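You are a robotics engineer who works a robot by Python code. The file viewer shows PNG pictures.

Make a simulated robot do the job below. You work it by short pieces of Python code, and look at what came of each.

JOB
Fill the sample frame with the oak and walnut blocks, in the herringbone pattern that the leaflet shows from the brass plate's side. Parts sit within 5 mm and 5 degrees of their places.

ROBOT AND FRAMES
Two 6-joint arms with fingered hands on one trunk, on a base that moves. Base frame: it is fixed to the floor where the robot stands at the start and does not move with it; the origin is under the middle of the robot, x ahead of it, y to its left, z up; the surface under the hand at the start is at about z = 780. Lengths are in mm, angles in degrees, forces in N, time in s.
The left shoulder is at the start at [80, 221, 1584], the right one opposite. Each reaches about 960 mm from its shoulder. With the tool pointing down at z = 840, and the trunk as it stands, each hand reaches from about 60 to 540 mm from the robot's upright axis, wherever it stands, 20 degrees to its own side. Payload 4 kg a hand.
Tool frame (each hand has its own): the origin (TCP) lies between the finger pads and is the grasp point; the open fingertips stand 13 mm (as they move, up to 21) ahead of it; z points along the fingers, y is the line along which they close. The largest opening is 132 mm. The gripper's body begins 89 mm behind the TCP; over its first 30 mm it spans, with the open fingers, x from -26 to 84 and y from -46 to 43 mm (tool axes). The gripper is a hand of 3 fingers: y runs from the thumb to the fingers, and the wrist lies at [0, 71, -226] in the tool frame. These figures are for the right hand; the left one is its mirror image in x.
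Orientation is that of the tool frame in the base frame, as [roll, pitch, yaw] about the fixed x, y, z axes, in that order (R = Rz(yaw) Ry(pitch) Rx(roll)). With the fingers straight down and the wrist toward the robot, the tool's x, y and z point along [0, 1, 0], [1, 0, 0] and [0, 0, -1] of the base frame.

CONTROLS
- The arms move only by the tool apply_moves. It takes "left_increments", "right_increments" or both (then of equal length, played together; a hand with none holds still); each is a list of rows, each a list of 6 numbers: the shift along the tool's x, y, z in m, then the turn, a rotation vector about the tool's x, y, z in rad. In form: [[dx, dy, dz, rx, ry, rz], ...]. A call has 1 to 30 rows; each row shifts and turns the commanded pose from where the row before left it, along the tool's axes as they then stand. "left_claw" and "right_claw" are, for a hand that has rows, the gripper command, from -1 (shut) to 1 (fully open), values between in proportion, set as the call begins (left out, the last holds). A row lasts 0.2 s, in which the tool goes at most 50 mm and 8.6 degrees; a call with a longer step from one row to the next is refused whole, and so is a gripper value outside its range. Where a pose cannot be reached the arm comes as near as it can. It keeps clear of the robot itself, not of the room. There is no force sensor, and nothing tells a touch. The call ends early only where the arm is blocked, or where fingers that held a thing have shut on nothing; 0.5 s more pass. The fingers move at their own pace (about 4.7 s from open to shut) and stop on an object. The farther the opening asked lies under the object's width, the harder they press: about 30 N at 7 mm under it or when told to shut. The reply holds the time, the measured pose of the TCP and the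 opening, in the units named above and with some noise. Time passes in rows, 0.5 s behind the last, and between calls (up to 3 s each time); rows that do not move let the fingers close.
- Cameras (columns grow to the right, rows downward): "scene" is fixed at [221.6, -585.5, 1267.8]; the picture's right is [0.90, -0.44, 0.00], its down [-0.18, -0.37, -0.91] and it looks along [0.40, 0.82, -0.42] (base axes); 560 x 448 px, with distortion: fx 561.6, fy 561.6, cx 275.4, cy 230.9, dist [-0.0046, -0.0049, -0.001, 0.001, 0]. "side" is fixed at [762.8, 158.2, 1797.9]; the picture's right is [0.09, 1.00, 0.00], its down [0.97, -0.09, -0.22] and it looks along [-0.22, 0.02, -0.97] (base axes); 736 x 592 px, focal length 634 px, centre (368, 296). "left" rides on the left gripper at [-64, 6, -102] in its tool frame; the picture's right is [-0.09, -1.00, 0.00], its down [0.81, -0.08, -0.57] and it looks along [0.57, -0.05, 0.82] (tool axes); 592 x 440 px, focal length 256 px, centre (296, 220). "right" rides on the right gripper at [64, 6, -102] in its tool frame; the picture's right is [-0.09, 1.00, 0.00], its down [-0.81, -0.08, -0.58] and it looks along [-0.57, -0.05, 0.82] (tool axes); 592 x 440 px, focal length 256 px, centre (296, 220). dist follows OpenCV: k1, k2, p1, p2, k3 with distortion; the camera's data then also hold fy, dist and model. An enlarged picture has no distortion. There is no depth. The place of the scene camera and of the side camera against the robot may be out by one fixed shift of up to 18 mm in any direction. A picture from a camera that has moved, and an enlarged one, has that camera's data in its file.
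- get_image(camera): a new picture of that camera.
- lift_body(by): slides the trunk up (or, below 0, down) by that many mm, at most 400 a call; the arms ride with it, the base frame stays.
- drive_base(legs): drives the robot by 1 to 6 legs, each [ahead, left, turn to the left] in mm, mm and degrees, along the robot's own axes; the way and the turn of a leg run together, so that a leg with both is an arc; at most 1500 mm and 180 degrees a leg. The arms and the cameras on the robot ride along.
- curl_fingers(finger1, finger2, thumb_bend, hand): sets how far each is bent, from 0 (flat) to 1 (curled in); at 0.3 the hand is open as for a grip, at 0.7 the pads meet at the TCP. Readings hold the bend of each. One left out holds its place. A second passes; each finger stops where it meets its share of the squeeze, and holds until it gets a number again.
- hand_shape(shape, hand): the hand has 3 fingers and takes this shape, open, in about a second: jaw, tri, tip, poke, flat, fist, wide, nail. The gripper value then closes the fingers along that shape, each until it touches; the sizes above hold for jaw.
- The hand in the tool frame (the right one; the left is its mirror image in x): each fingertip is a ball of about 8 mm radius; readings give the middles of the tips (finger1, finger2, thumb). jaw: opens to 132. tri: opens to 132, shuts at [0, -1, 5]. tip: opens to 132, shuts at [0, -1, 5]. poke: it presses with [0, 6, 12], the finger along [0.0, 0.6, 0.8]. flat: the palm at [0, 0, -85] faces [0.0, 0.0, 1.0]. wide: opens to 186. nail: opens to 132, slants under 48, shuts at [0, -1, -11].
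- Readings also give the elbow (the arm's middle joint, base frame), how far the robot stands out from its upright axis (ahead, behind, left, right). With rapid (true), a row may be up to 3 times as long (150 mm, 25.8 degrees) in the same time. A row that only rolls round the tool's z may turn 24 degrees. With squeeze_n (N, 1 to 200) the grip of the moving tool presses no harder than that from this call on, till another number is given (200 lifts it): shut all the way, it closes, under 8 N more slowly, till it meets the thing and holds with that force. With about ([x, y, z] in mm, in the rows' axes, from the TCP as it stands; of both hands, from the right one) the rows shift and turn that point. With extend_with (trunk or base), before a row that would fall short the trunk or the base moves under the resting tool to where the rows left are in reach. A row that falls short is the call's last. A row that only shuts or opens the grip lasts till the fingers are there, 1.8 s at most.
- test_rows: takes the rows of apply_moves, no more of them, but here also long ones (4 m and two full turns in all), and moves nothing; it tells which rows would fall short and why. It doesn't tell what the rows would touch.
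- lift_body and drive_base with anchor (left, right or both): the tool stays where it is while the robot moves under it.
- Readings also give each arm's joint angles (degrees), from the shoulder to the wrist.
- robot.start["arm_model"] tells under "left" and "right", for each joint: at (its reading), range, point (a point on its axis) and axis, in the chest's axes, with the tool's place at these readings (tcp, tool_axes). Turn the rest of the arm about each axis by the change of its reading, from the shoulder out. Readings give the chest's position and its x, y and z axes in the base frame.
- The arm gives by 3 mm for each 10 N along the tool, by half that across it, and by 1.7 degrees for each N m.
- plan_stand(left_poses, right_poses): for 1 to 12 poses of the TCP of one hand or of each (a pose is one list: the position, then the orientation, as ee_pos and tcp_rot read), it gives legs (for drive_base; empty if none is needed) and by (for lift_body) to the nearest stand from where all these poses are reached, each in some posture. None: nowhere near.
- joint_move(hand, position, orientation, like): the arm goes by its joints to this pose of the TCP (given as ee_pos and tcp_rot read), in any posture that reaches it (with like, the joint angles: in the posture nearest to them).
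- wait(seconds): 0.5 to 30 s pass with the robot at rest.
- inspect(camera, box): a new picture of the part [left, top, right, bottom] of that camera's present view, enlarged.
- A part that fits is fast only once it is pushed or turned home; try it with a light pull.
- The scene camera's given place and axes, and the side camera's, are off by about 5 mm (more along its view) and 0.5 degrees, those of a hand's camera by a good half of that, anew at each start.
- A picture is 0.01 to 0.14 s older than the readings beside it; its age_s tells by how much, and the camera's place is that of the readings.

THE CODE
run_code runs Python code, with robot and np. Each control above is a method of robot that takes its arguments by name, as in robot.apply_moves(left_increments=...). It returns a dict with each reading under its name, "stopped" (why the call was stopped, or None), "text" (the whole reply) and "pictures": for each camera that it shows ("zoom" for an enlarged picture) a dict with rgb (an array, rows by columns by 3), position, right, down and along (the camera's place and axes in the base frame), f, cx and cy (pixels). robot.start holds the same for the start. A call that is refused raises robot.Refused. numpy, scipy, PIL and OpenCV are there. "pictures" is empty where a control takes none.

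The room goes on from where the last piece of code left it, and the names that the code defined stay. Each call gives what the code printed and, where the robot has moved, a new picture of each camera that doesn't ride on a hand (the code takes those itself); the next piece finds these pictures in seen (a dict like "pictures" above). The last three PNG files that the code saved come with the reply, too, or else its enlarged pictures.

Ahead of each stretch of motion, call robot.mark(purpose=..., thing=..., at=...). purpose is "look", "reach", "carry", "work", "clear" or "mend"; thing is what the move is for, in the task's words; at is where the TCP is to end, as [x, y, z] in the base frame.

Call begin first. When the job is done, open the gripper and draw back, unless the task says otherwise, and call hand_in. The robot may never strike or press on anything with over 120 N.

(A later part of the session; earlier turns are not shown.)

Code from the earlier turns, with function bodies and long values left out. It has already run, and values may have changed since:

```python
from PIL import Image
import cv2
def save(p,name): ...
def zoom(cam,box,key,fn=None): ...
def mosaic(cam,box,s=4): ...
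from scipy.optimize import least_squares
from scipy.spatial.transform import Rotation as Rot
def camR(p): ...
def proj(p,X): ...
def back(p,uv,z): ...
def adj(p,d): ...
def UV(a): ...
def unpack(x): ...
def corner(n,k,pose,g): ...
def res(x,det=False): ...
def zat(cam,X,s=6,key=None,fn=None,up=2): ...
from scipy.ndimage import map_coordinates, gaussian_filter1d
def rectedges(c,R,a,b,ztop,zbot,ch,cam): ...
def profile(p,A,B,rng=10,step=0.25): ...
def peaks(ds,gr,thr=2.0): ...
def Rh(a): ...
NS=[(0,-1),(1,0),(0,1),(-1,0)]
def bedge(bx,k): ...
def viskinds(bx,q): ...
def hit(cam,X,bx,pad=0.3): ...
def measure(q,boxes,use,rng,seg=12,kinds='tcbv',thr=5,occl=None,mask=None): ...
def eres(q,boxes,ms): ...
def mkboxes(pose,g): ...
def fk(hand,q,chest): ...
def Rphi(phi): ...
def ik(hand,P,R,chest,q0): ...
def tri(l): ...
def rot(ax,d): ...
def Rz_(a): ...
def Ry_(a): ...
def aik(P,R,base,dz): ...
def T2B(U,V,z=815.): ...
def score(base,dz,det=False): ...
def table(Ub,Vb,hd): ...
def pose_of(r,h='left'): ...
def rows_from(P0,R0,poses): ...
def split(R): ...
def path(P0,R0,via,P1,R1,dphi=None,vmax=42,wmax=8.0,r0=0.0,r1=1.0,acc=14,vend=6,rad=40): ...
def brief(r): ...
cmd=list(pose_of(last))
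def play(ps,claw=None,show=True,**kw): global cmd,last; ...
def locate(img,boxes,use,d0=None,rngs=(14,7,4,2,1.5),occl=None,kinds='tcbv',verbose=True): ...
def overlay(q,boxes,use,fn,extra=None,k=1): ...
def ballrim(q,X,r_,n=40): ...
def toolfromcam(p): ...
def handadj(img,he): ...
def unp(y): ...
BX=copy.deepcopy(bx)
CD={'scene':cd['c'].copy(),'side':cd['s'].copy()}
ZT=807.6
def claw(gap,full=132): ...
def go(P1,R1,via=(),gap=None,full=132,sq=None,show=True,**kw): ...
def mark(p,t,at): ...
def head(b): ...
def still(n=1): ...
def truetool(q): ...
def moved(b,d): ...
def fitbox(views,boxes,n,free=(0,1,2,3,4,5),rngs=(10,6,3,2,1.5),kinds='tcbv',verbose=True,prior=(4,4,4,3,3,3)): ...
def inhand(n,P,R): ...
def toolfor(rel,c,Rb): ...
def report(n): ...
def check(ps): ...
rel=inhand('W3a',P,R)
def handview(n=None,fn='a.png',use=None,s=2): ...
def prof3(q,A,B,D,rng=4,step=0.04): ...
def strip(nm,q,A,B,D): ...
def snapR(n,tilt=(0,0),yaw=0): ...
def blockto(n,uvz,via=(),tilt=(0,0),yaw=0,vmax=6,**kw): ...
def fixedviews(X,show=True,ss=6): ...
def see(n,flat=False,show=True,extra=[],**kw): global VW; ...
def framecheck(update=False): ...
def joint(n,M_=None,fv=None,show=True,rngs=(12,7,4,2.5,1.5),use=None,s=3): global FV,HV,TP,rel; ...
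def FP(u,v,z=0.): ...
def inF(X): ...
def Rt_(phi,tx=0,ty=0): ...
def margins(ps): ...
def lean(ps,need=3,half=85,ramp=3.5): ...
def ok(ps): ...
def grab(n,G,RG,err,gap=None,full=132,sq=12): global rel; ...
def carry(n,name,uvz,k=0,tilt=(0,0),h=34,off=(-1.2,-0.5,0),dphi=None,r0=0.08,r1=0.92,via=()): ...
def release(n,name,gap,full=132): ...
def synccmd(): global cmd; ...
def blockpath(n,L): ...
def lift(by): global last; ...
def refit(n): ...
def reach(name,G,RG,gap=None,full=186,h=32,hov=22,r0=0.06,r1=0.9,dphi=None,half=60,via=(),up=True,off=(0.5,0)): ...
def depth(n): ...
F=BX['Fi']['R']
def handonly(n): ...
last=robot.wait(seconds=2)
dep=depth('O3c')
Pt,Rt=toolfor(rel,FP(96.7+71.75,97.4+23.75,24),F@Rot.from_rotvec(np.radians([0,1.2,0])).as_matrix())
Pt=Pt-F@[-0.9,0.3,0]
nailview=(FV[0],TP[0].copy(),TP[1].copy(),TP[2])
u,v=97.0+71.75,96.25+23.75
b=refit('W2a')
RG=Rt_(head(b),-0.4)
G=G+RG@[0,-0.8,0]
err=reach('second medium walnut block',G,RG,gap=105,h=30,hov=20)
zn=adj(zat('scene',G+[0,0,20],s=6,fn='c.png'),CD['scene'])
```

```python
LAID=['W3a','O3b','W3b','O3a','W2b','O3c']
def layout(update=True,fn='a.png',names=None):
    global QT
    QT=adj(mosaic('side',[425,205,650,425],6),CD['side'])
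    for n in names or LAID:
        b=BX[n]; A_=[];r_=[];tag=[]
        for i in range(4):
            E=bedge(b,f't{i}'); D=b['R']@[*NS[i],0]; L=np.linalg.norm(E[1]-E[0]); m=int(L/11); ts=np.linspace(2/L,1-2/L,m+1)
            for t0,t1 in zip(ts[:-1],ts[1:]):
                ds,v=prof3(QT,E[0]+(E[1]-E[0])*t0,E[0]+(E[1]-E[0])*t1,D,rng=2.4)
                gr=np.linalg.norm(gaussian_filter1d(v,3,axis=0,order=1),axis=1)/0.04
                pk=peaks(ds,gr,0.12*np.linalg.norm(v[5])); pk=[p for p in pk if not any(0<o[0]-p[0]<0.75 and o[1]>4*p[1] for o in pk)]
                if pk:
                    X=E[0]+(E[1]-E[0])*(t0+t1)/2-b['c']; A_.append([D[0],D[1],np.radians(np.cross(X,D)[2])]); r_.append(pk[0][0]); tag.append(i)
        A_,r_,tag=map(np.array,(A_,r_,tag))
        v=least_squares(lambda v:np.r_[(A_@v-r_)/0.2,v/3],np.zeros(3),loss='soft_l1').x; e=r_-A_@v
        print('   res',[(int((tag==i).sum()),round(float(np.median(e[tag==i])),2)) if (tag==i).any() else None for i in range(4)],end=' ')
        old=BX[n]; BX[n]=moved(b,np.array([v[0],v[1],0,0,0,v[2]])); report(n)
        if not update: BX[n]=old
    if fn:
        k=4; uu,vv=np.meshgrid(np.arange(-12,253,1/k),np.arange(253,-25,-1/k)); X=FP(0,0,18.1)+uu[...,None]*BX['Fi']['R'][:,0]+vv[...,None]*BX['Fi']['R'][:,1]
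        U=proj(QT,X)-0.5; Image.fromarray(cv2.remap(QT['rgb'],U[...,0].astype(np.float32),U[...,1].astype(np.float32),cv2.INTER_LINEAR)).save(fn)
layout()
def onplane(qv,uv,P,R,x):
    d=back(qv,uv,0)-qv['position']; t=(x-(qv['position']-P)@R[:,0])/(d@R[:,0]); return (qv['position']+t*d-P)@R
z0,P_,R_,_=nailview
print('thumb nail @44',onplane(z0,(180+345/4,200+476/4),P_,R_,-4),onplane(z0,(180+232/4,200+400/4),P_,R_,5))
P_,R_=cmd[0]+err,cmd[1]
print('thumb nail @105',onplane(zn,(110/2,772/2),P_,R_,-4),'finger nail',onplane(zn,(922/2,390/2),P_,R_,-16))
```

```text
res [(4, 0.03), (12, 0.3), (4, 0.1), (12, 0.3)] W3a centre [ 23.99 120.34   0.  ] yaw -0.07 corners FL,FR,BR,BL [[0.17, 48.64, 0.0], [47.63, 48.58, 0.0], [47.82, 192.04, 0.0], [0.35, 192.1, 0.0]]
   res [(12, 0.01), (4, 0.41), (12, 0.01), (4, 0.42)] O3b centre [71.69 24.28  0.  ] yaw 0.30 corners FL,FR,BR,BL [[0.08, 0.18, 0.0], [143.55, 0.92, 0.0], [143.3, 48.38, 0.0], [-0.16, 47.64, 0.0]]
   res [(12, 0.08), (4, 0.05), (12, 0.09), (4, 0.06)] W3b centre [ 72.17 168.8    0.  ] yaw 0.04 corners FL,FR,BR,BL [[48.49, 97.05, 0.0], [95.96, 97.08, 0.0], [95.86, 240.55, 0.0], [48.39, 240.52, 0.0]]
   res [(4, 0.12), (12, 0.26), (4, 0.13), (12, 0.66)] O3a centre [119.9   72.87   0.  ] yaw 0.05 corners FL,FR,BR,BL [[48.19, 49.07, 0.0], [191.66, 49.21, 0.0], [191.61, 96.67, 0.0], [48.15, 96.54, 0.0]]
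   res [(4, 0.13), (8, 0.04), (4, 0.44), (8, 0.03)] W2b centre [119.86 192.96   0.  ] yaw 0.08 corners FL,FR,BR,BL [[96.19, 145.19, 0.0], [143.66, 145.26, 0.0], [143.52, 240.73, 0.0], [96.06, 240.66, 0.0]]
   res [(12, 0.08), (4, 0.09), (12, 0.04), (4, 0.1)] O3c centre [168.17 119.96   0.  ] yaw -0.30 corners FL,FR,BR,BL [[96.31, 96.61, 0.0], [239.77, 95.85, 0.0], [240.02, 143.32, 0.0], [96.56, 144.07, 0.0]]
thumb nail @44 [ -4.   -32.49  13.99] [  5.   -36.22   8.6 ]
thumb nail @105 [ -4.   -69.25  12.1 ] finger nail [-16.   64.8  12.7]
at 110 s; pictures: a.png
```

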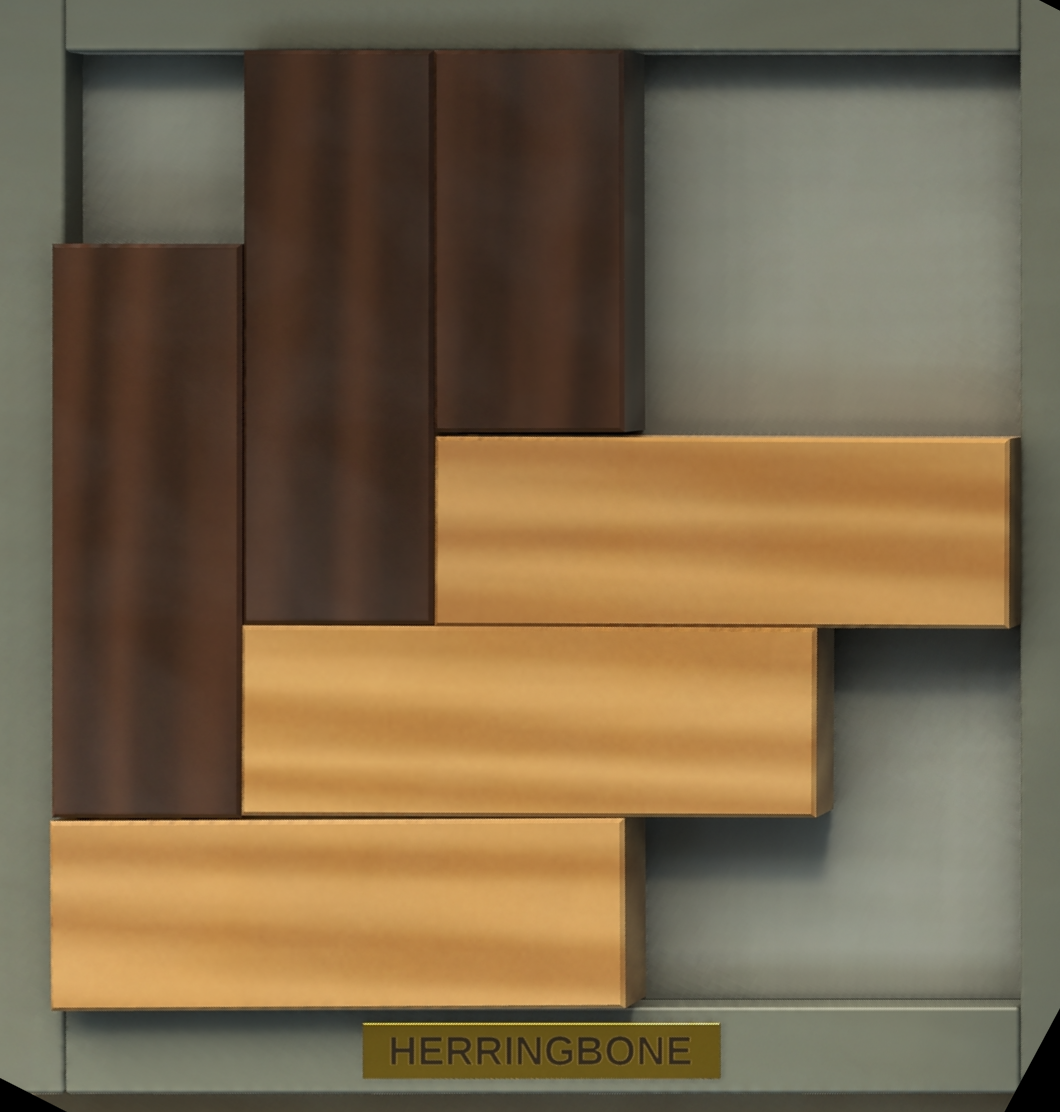

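```python
def setblock(n,u,v,yaw): BX[n].update(c=FP(u,v,0),R=snapR(n,(0,0),yaw))
setblock('W3a',24.28,120.4,-0.04); setblock('O3b',72.08,24.3,0.3); setblock('O3a',119.95,72.65,-0.25); setblock('W2b',119.86,193.2,0.08); setblock('W3b',72.2,169.0,0.0)
q=grab('W2a',G,RG,err,gap=102,full=186,sq=10)
dep=depth('W2a'); print('top at tool z',rel[0][2]-18.12)
assert 88<last['left_finger_gap']<97 and rel[0][2]-18.12<2.4
q=carry('W2a','second medium walnut block',(192.6+23.75,47.6,23),tilt=(2,0),off=(-1.4,0.3,-0.5),h=30)
```

```text
t 113.1 stop None P [483.8 132.5 809.3] phi 22.30 tilt [-0.5 -0.2  0. ] gap 90.6 tips [[-11.9, 54.3, 4.8], [11.6, 54.0, 4.8], [-0.7, -54.1, 3.7]] q [36.4, -12.9, 0.0, 79.8, 10.6, -104.9, 15.1] chest z 1579.5
  err [ 0.48 -0.08  1.2 ] [-0.15 -0.17  0.07]
cam dev [ 0.27  1.05  0.07 -0.09 -0.   -0.09] slip [-0.63  0.42  0.27  0.02  0.27  0.02] env 168 0.37
   b1:4/0.2 c0:5/0.1 c1:10/-0.1 c2:5/0.0 c3:12/0.3 t0:1/-0.3 t1:8/0.2 t2:3/-0.1 v1:1/-0.0 v2:1/-0.0 | b0:5/0.2 b1:3/0.6 c0:2/-0.7 c1:12/-0.1 t0:4/-0.1 t1:12/-0.0 t2:5/0.0 t3:11/-0.2 v0:1/0.6 v1:1/0.1 v2:1/0.1 | b1:2/0.6 b2:2/-0.2 c1:3/-0.1 c2:1/-0.2 c3:2/-0.0 t1:4/-0.1 t3:4/0.7
   true-cmd (uvz) [-0.45  1.22  0.56] [ 0.14 -0.24 -0.07]
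W2a centre [360.57 -85.49  -2.76] yaw 0.29 corners FL,FR,BR,BL [[337.08, -133.35, -2.72], [384.54, -133.11, -2.62], [384.05, -37.64, -2.8], [336.59, -37.88, -2.9]]
   tips (uvz) [[372.8, -31.5, 12.1], [349.3, -31.9, 12.0], [362.1, -140.0, 12.2]]
tip depth [3.13 3.19 3.27]
top at tool z 1.0311260543673662
11 rows, margins [10, 8, 5, 4, 3, 3, 4, 5, 5, 6, 7]
t 115.7 stop None P [554.7 315.4 835. ] phi 22.10 tilt [-2.3 -0.1  0. ] gap 90.3 tips [[-11.9, 54.3, 4.8], [11.6, 54.0, 4.8], [-0.7, -54.1, 3.7]] q [63.6, 3.8, 0.0, 68.1, -7.1, -108.7, -11.4] chest z 1579.3
  err [1.08 0.22 0.1 ] [-0.11  0.32  0.24]
cam dev [ 0.31  0.4   0.78 -0.03 -0.15  0.13] slip [ 0.08 -0.2   0.08 -0.51 -0.3  -0.11] env 269 0.33
   b1:11/0.5 c0:5/0.0 c1:5/0.1 c2:4/0.1 c3:12/0.2 t0:3/-0.1 t1:1/0.4 t2:5/0.0 v1:1/-0.2 v2:1/0.6 | b0:5/0.3 b1:12/-0.4 c0:1/-0.9 c1:12/0.0 t0:3/0.2 t1:12/0.0 t2:5/-0.1 t3:10/-0.0 v2:1/-0.1 | b1:9/-0.1 b2:2/0.3 c0:3/-0.0 c1:9/-0.2 c2:2/0.1 c3:2/0.0 t0:2/-0.2 t1:2/-0.7 t2:2/-0.6 t3:1/1.1
   true-cmd (uvz) [-1.17  1.01  0.36] [-0.32 -0.03  0.3 ]
W2a centre [216.8   48.2   23.94] yaw 0.21 corners FL,FR,BR,BL [[193.24, 0.41, 22.21], [240.71, 0.57, 22.72], [240.35, 95.99, 25.66], [192.89, 95.83, 25.15]]
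   tips (uvz) [[228.8, 101.7, 40.4], [205.3, 101.3, 40.3], [218.1, -6.7, 37.1]]
at 116 s; pictures: scene, side, b.png, c.png, a.png
```

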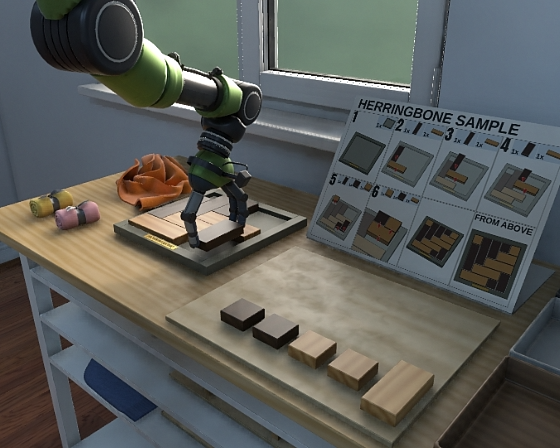

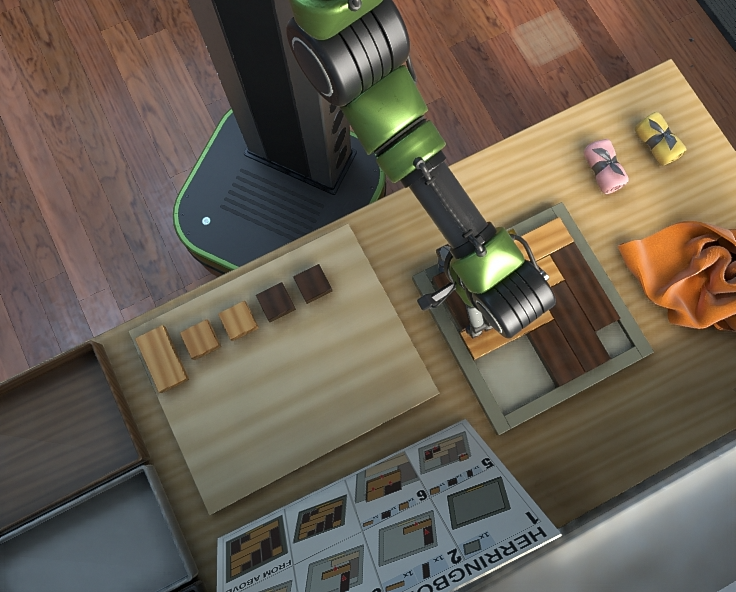

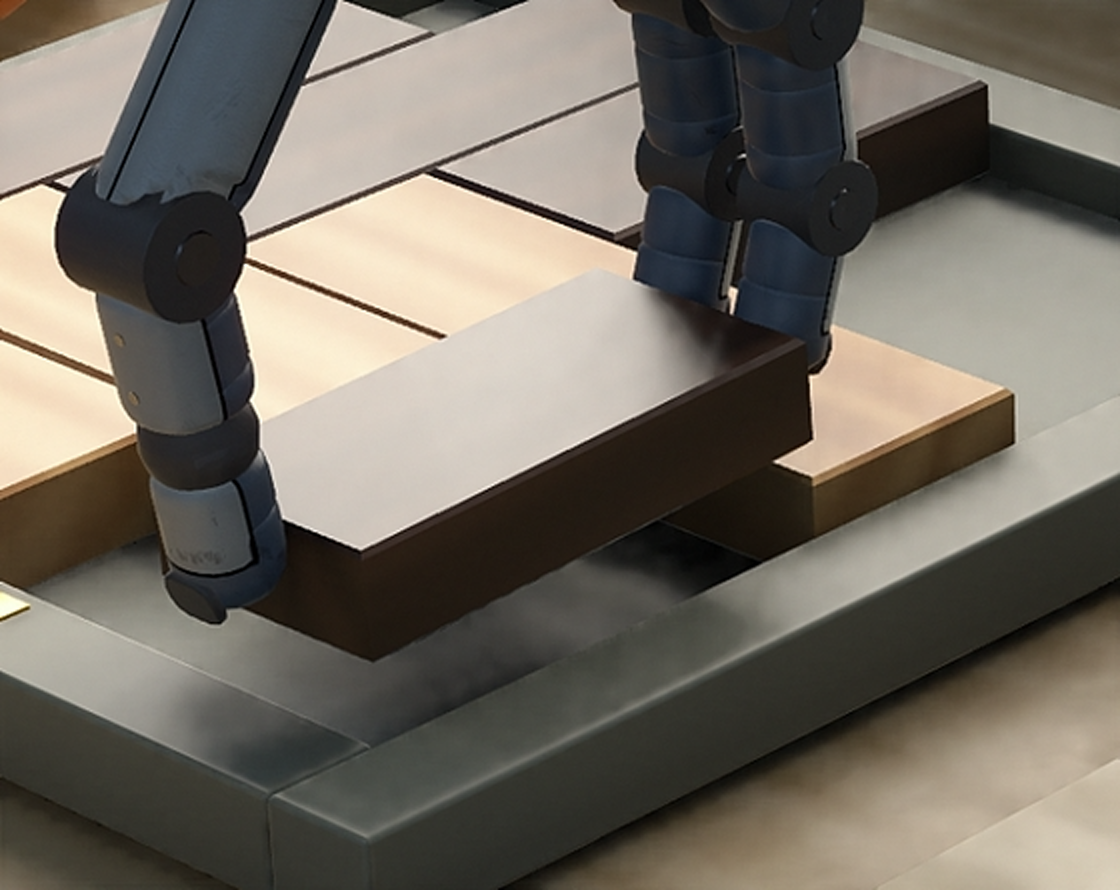

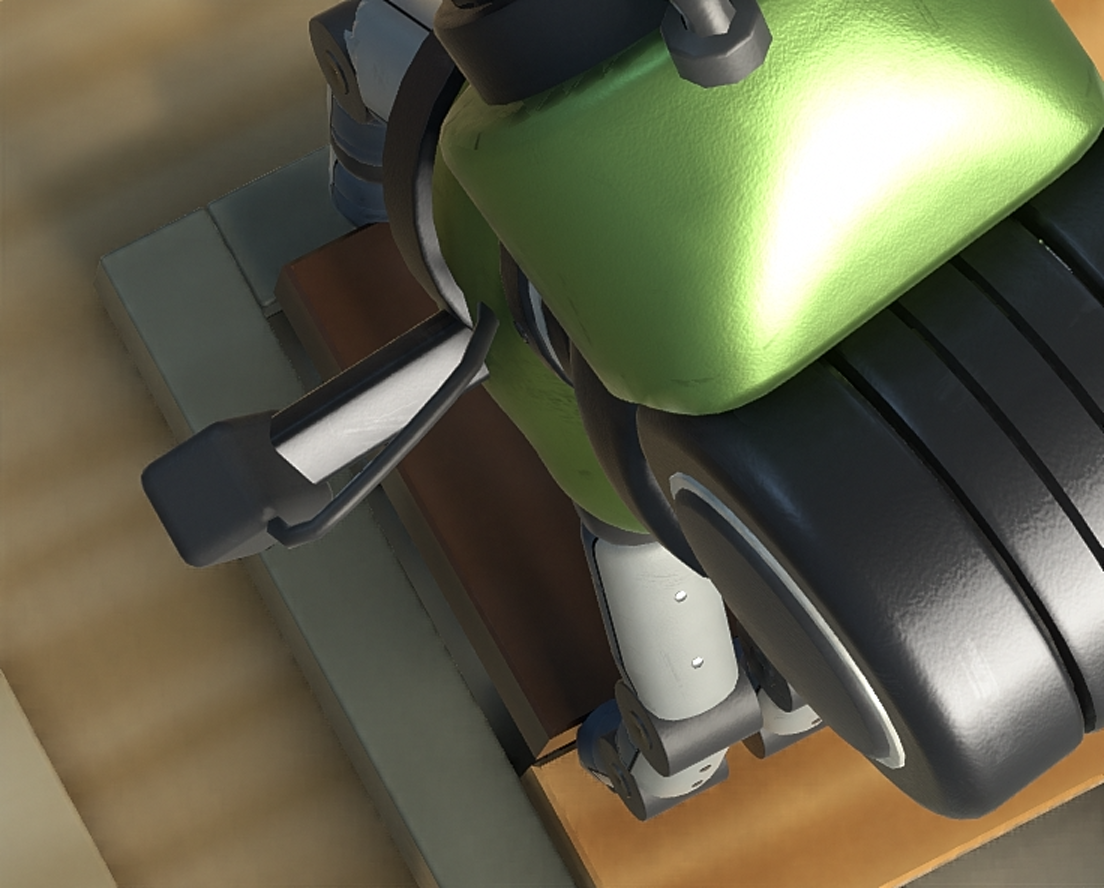

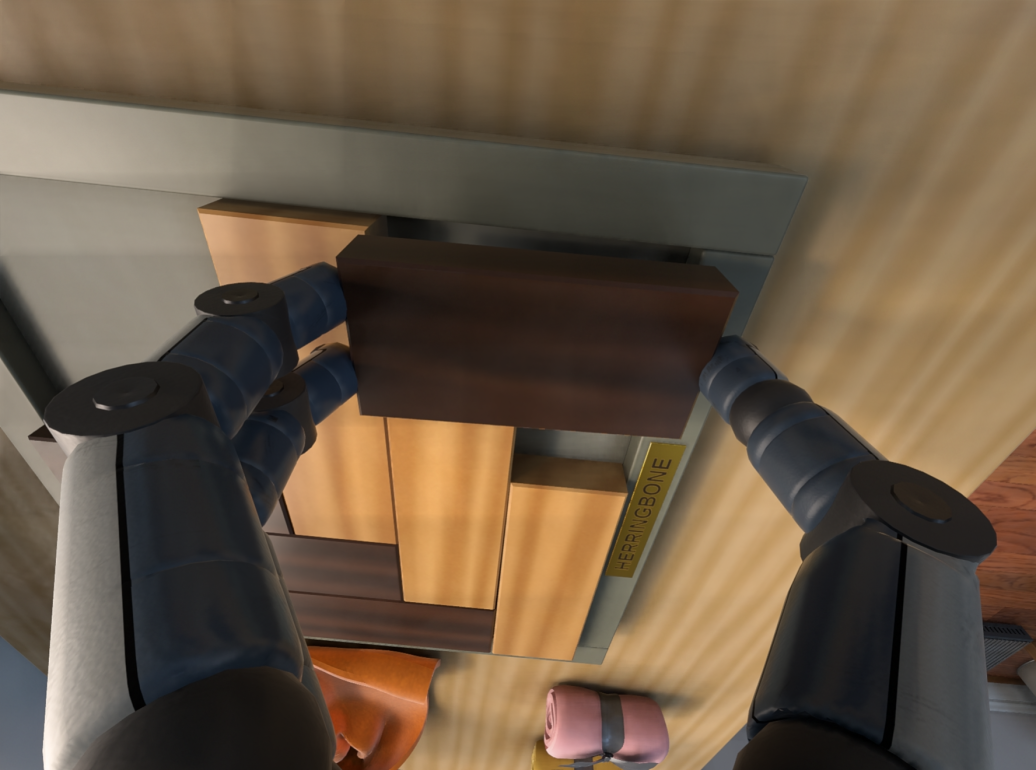

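```python
u=216.0
blockpath('W2a',[(u,47.4,22,2,0,0),(u,47.3,19,2,0,0),(u,47.3,15.5,2,0,0),(u,47.6,13.5,2,0,0),(u,48.7,13.0,2,0,0)])
q=joint('W2a',show=False)
fitbox([q]+FV,BX,'O3c',free=(0,1,5),rngs=(8,4,2));
```

```text
t 117.1 stop None P [554.8 315.8 823. ] phi 21.79 tilt [-2.8  0.4  0. ] gap 90.3 tips [[-11.9, 54.3, 4.8], [11.6, 54.0, 4.8], [-0.7, -54.1, 3.7]] q [63.3, 4.4, 0.0, 65.2, -7.4, -105.9, -10.9] chest z 1579.3
  err [ 1.02 -0.09 -0.93] [-0.12  0.03  0.13]
cam dev [ 0.17  1.18 -0.27 -0.08 -0.05 -0.04] slip [ 0.01  0.01  0.01 -0.04 -0.01  0.02] env 266 0.39
   b1:12/0.2 c0:6/0.1 c1:11/0.1 c2:4/0.2 c3:12/0.3 t0:3/-0.1 t1:2/0.3 t2:5/0.1 v1:1/-0.1 | b0:5/0.5 b1:12/-0.8 c0:2/0.7 c1:12/-0.0 t0:3/0.3 t1:12/0.0 t2:5/-0.3 t3:10/-0.1 v0:1/-0.2 v1:1/-0.3 v2:1/-0.6 | b1:5/-0.1 c0:3/0.2 c1:4/-0.2 c2:2/0.0 c3:2/0.8 t0:1/-0.2 t1:1/-1.3 t2:3/1.0 t3:2/-1.0
   true-cmd (uvz) [-1.15  0.26 -0.94] [-0.11 -0.03  0.2 ]
W2a centre [216.02  48.03  11.7 ] yaw -0.08 corners FL,FR,BR,BL [[192.21, 0.37, 9.86], [239.68, 0.29, 9.89], [239.82, 95.69, 13.54], [192.35, 95.77, 13.5]]
   tips (uvz) [[228.5, 101.3, 28.4], [205.0, 101.0, 28.6], [217.2, -7.0, 24.4]]
fit O3c [0.06 0.02 0.   0.   0.   0.1 ] c1:6/-0.1 c2:7/-0.3 t0:11/-0.4 t1:5/0.1 t3:5/-0.8 v2:1/0.2 | b0:1/-0.6 c0:9/1.4 c1:6/0.0 t0:10/0.4 t1:5/0.0 t2:17/-0.5 t3:5/-0.3 v1:1/-0.4 v2:1/-0.5 | b1:2/0.6 c0:6/-0.3 c1:3/-0.5 t0:7/0.4 t1:1/-0.3 t2:5/0.4
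at 117 s; pictures: scene, side, a.png
```

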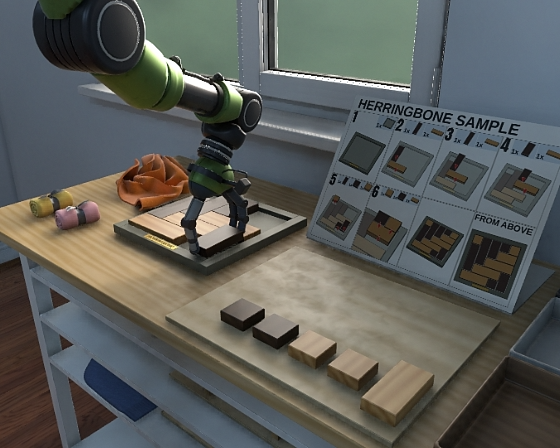

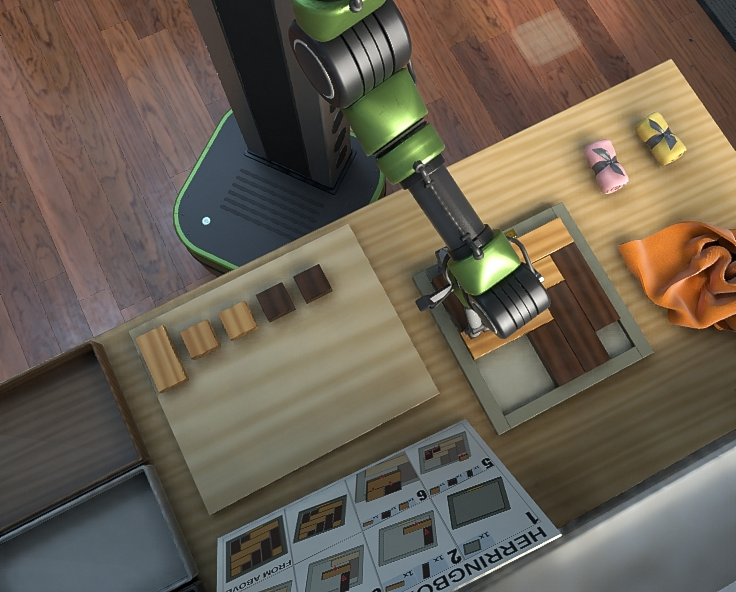

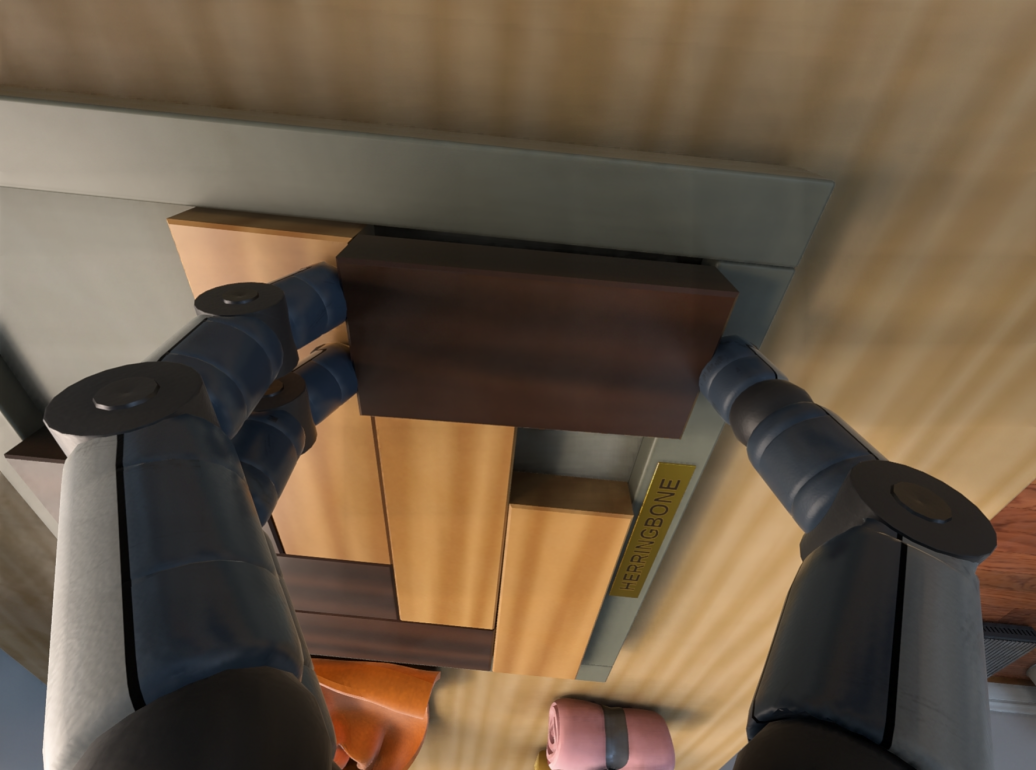

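```python
blockpath('W2a',[(216.4,48.65,11.6,2.3,0,-0.1),(216.5,48.7,10.4,3.3,0,-0.1),(216.55,48.7,9.2,4.3,0,-0.1)])
q=joint('W2a',show=True)
```

```text
t 118.3 stop None P [554.6 315.1 822.4] phi 21.88 tilt [-4.9  0.5  0. ] gap 90.3 tips [[-11.9, 54.3, 4.8], [11.6, 54.0, 4.8], [-0.7, -54.1, 3.7]] q [63.4, 3.0, 0.0, 66.9, -7.0, -104.2, -10.9] chest z 1579.3
  err [ 0.68 -0.26  1.03] [-0.08  0.06  0.23]
cam dev [-0.17  0.56 -0.52 -0.11 -0.06  0.02] slip [-0.03 -0.02  0.02 -0.03  0.08  0.02] env 245 0.38
   b1:12/0.3 c0:6/0.1 c1:10/0.1 c2:3/0.1 c3:12/0.3 t0:2/-0.0 t1:1/0.3 t2:5/0.2 v1:1/-0.1 v2:1/0.4 | b0:1/1.0 b1:9/-0.6 c0:3/0.4 c1:12/-0.1 t0:4/0.4 t1:12/-0.0 t2:5/-0.5 t3:10/-0.1 v0:1/-0.1 v1:1/-0.3 v2:1/-0.6 | b1:10/-0.1 c0:2/-0.1 c1:5/-0.1 c2:1/0.3 c3:3/-0.0 t0:1/-0.3 t1:2/-0.6 t2:1/0.1 t3:2/-0.3
   true-cmd (uvz) [-0.51  0.42 -0.29] [-0.1  -0.18  0.21]
W2a centre [217.24  48.8    9.86] yaw -0.07 corners FL,FR,BR,BL [[193.45, 1.22, 6.29], [240.92, 1.16, 6.39], [241.03, 96.37, 13.43], [193.56, 96.43, 13.33]]
   tips (uvz) [[229.7, 101.5, 28.6], [206.2, 101.2, 28.7], [218.4, -6.6, 20.5]]
at 118 s; pictures: scene, side, b.png, c.png, a.png
```

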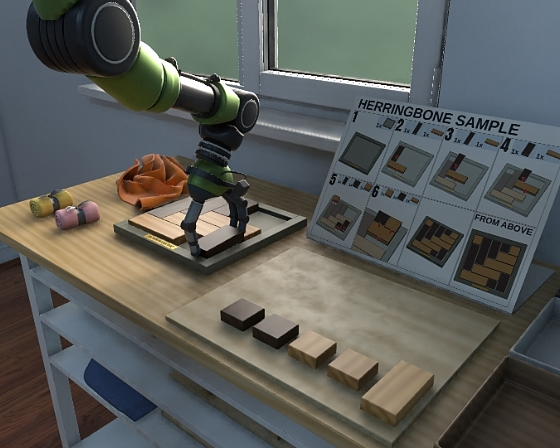

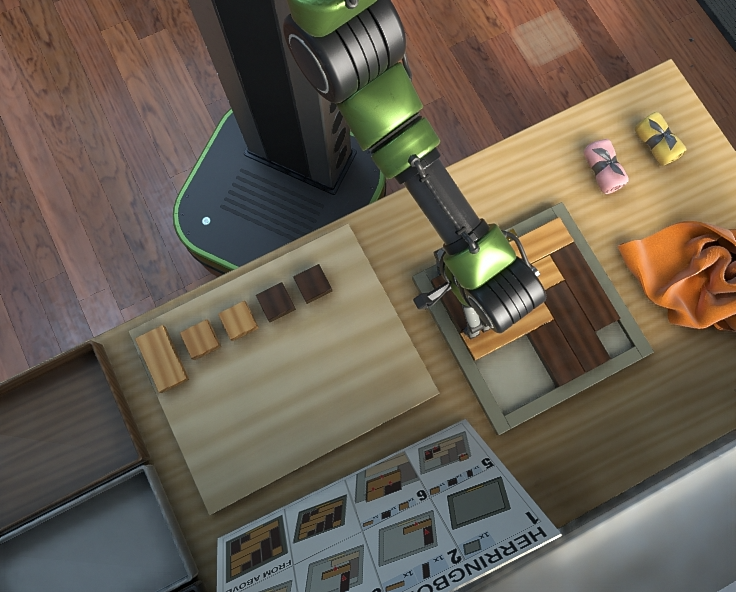

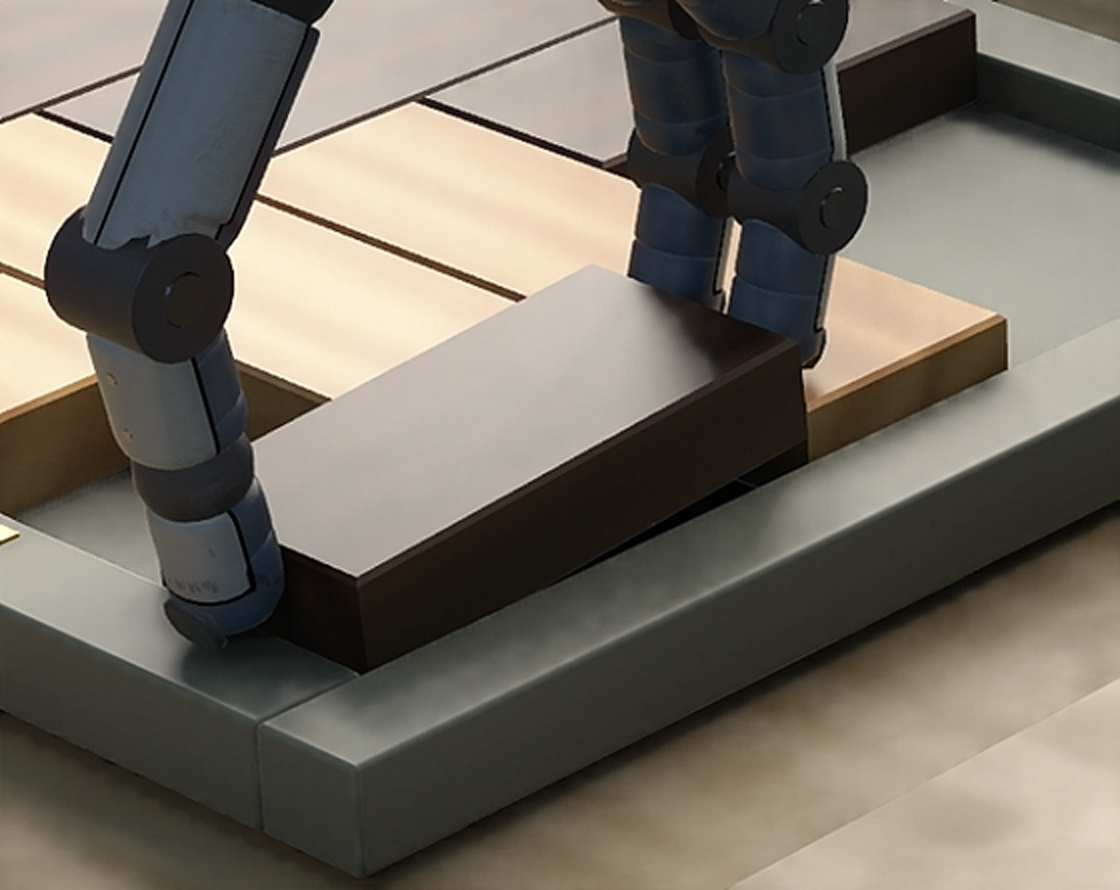

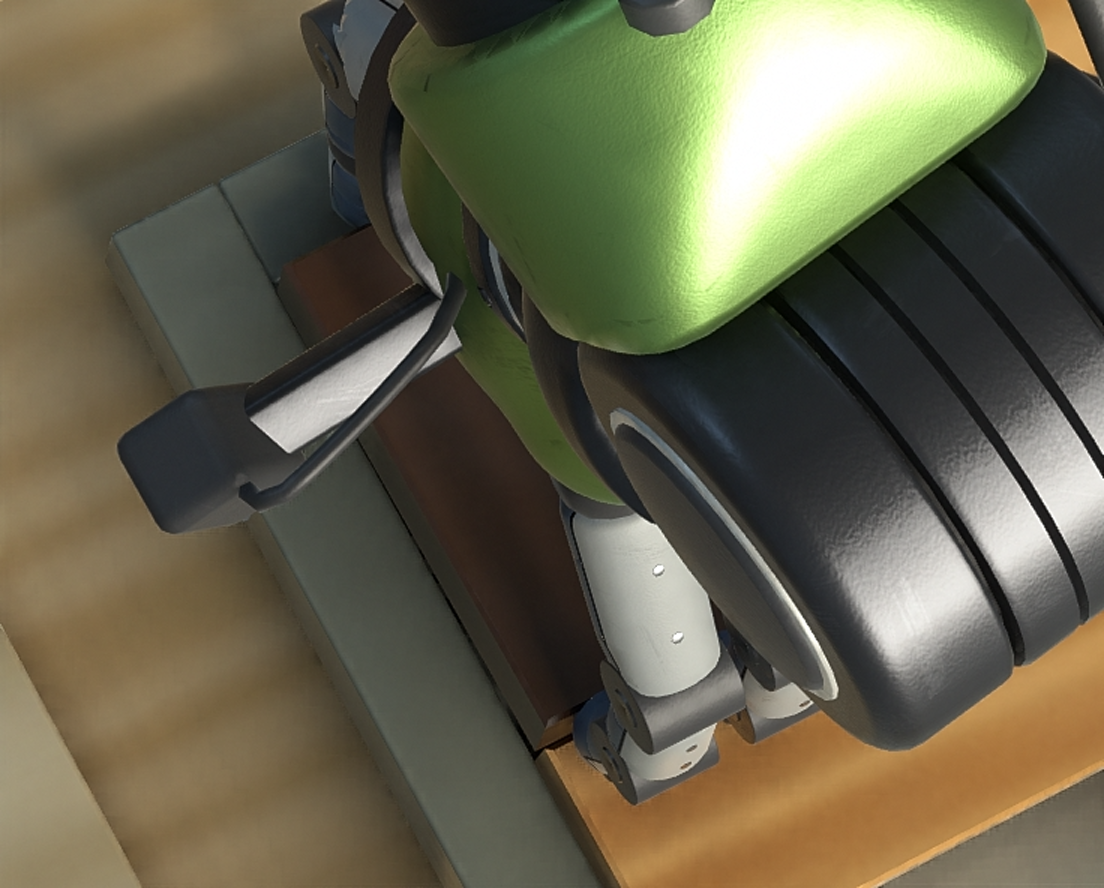

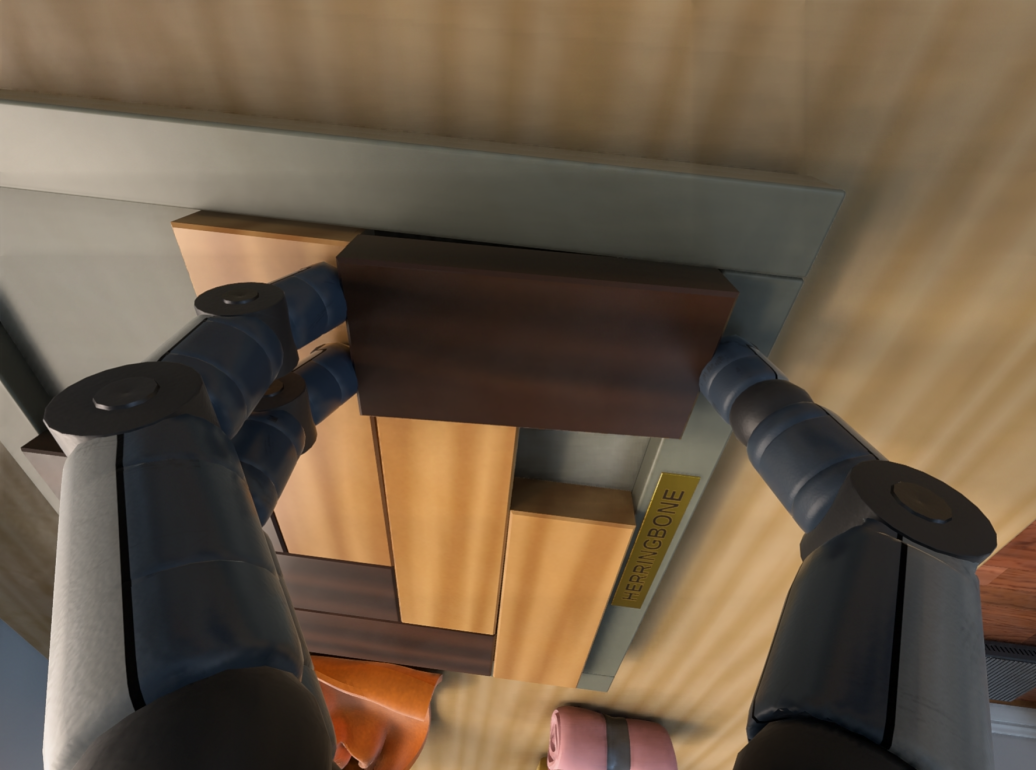

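```python
blockpath('W2a',[(216.6,48.7,8.9,4.25,0,-0.07)])
release('W2a','second medium walnut block',103,186)
see('W2a',flat=True)
```

```text
t 118.9 stop None P [555.2 315.  819.3] phi 21.88 tilt [-4.9  0.5  0. ] gap 90.3 tips [[-11.9, 54.3, 4.8], [11.6, 54.0, 4.8], [-0.7, -54.1, 3.7]] q [63.5, 3.1, 0.0, 66.6, -7.1, -103.9, -11.0] chest z 1579.3
  err [ 1.6  -0.87 -1.11] [-0.21  0.03  0.22]
gap 102.0 [[-11.3, 59.1, 4.9], [11.4, 59.3, 5.6], [-0.4, -60.0, 3.9]]
fit W2a [ 0.79 -0.25  0.    0.    0.   -0.03] b0:2/0.9 b1:2/0.9 c0:4/0.2 c1:12/0.1 t0:4/0.1 t1:12/0.1 t2:5/-0.2 t3:11/-0.2 v1:1/-0.3 v2:1/-0.1 | c0:1/-0.8 c1:4/-0.3 c2:4/0.6 c3:2/-0.3 t0:2/-1.1 t1:5/-0.5 t2:3/0.9
W2a centre [217.13  49.34   0.  ] yaw -0.11 corners FL,FR,BR,BL [[193.31, 1.65, 0.0], [240.77, 1.56, 0.0], [240.95, 97.03, 0.0], [193.48, 97.12, 0.0]]
at 120 s; pictures: scene, side, b.png, c.png
```

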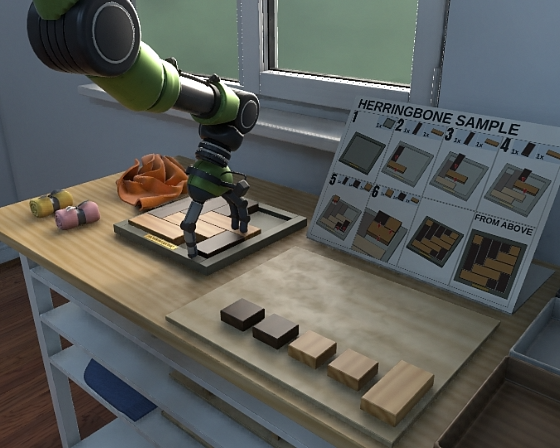

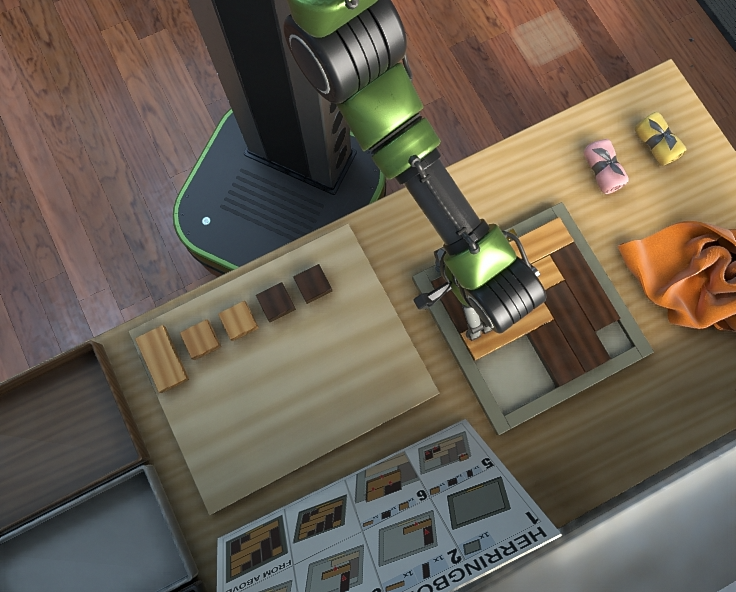

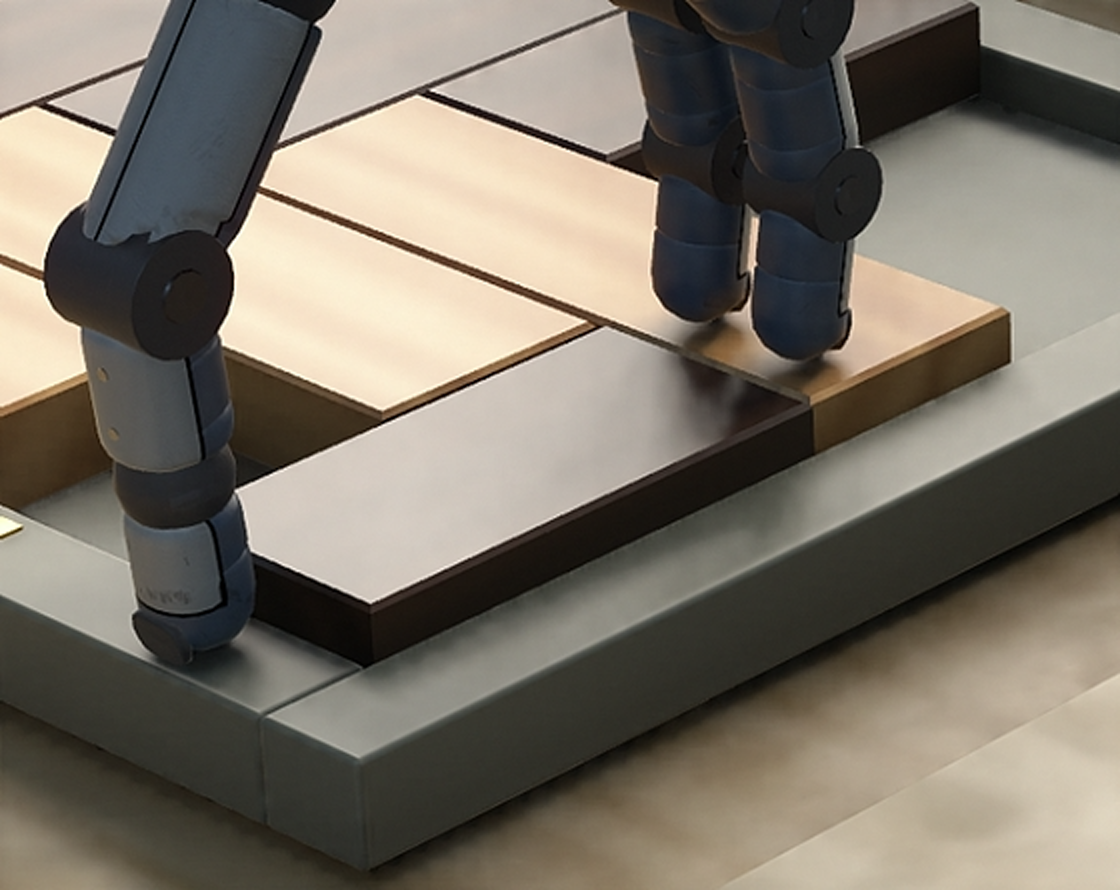

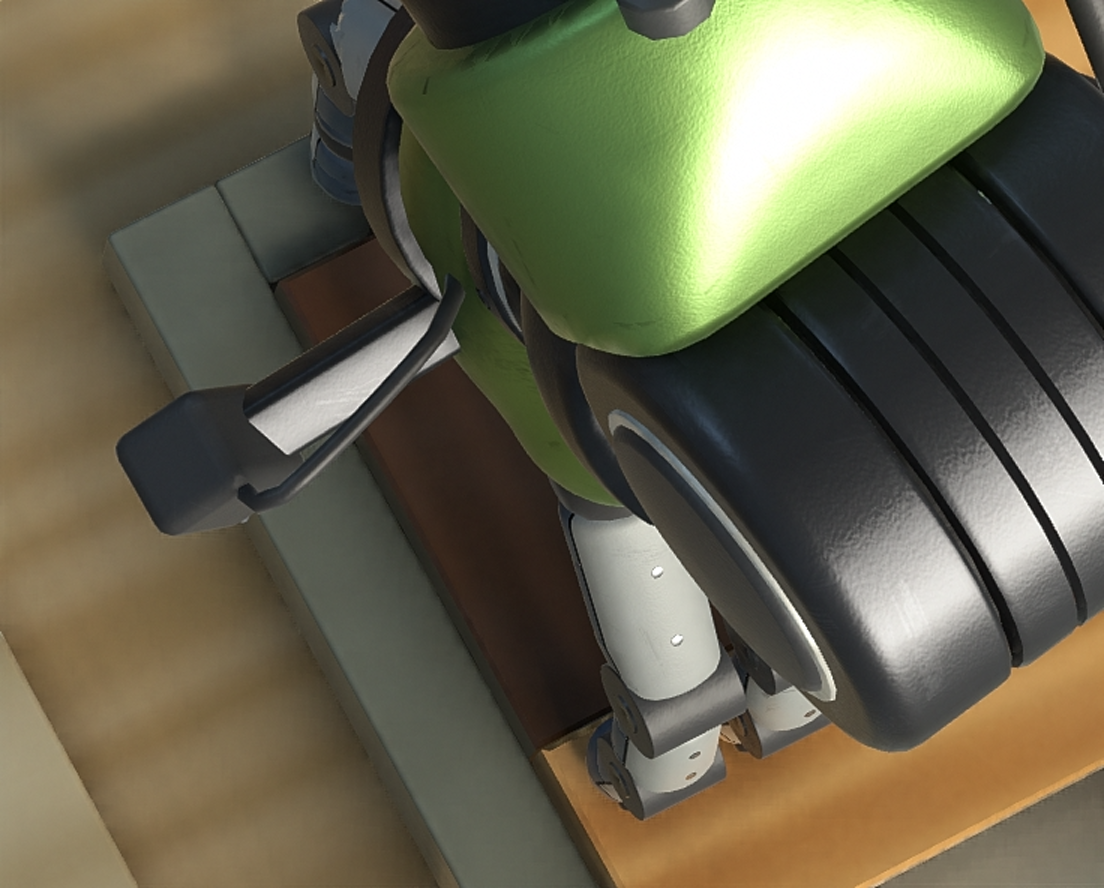

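```python
LAID.append('W2a')
b=refit('W1a'); G=b['c'].copy(); G[2]=ZT+1.5; RG=Rt_(head(b),-1.7)
err=reach('small walnut block',G,RG,gap=57,h=22,hov=20,half=50)
layout(update=False,fn='b.png')
```

```text
fit W1a [0.01 0.02 0.   0.   0.   0.01] b0:6/0.5 b1:6/0.3 c0:6/0.2 c1:6/0.1 t0:5/0.2 t1:5/0.1 t2:5/-0.1 t3:5/-0.0 v0:1/-0.1 v1:1/-0.1 v2:1/-0.0 | b2:6/0.1 c0:6/-0.0 c2:3/0.2 c3:6/0.2 t0:5/-0.2 t1:5/-0.1 t2:5/0.2
11 rows, margins [10, 8, 6, 5, 4, 4, 4, 5, 7, 9, 10]
t 122.8 stop None P [504.5  85.  830. ] phi 22.40 tilt [-1.7  0.2 -0. ] gap 56.7 tips [[-12.3, 36.2, 5.4], [11.9, 37.4, 4.4], [-0.2, -37.3, 3.8]] q [25.5, -12.1, 0.0, 83.3, 17.0, -105.6, 26.6] chest z 1579.9
  err [-0.88 -0.76  0.9 ] [0.18 0.08 0.11]
locate 171 med 0.23 [ 2.5   2.64 -1.95 -0.1  -0.3  -0.42]
true-cmd [-0.33  0.17  0.36] [-0.06  0.16  0.14]
   res [(4, 0.03), (12, 0.3), (4, 0.1), (12, 0.29)] W3a centre [ 23.99 120.34   0.  ] yaw -0.07 corners FL,FR,BR,BL [[0.17, 48.63, 0.0], [47.63, 48.57, 0.0], [47.81, 192.04, 0.0], [0.35, 192.1, 0.0]]
   res [(12, 0.01), (4, 0.41), (12, 0.01), (4, 0.42)] O3b centre [71.69 24.28  0.  ] yaw 0.30 corners FL,FR,BR,BL [[0.08, 0.18, 0.0], [143.55, 0.92, 0.0], [143.3, 48.38, 0.0], [-0.16, 47.64, 0.0]]
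   res [(12, 0.08), (4, 0.05), (12, 0.09), (4, 0.06)] W3b centre [ 72.18 168.8    0.  ] yaw 0.04 corners FL,FR,BR,BL [[48.49, 97.05, 0.0], [95.96, 97.08, 0.0], [95.86, 240.55, 0.0], [48.39, 240.52, 0.0]]
   res [(4, 0.12), (12, 0.07), (4, 0.13), (12, 0.06)] O3a centre [119.9   72.68   0.  ] yaw -0.12 corners FL,FR,BR,BL [[48.12, 49.1, 0.0], [191.58, 48.8, 0.0], [191.68, 96.26, 0.0], [48.22, 96.56, 0.0]]
   res [(4, 0.13), (8, 0.04), (4, 0.44), (8, 0.03)] W2b centre [119.86 192.96   0.  ] yaw 0.08 corners FL,FR,BR,BL [[96.19, 145.2, 0.0], [143.66, 145.26, 0.0], [143.52, 240.73, 0.0], [96.06, 240.67, 0.0]]
   res [(12, 0.07), (4, 0.09), (12, 0.04), (4, 0.1)] O3c centre [168.19 120.82   0.  ] yaw 0.11 corners FL,FR,BR,BL [[96.51, 96.95, 0.0], [239.97, 97.23, 0.0], [239.88, 144.7, 0.0], [96.41, 144.41, 0.0]]
   res [(4, 0.22), (8, 0.05), (4, 0.91), (8, 0.01)] W2a centre [217.2   49.57   0.  ] yaw -0.07 corners FL,FR,BR,BL [[193.41, 1.87, 0.0], [240.87, 1.81, 0.0], [240.99, 97.28, 0.0], [193.53, 97.34, 0.0]]
at 123 s; pictures: scene, side, a.png, b.png
```

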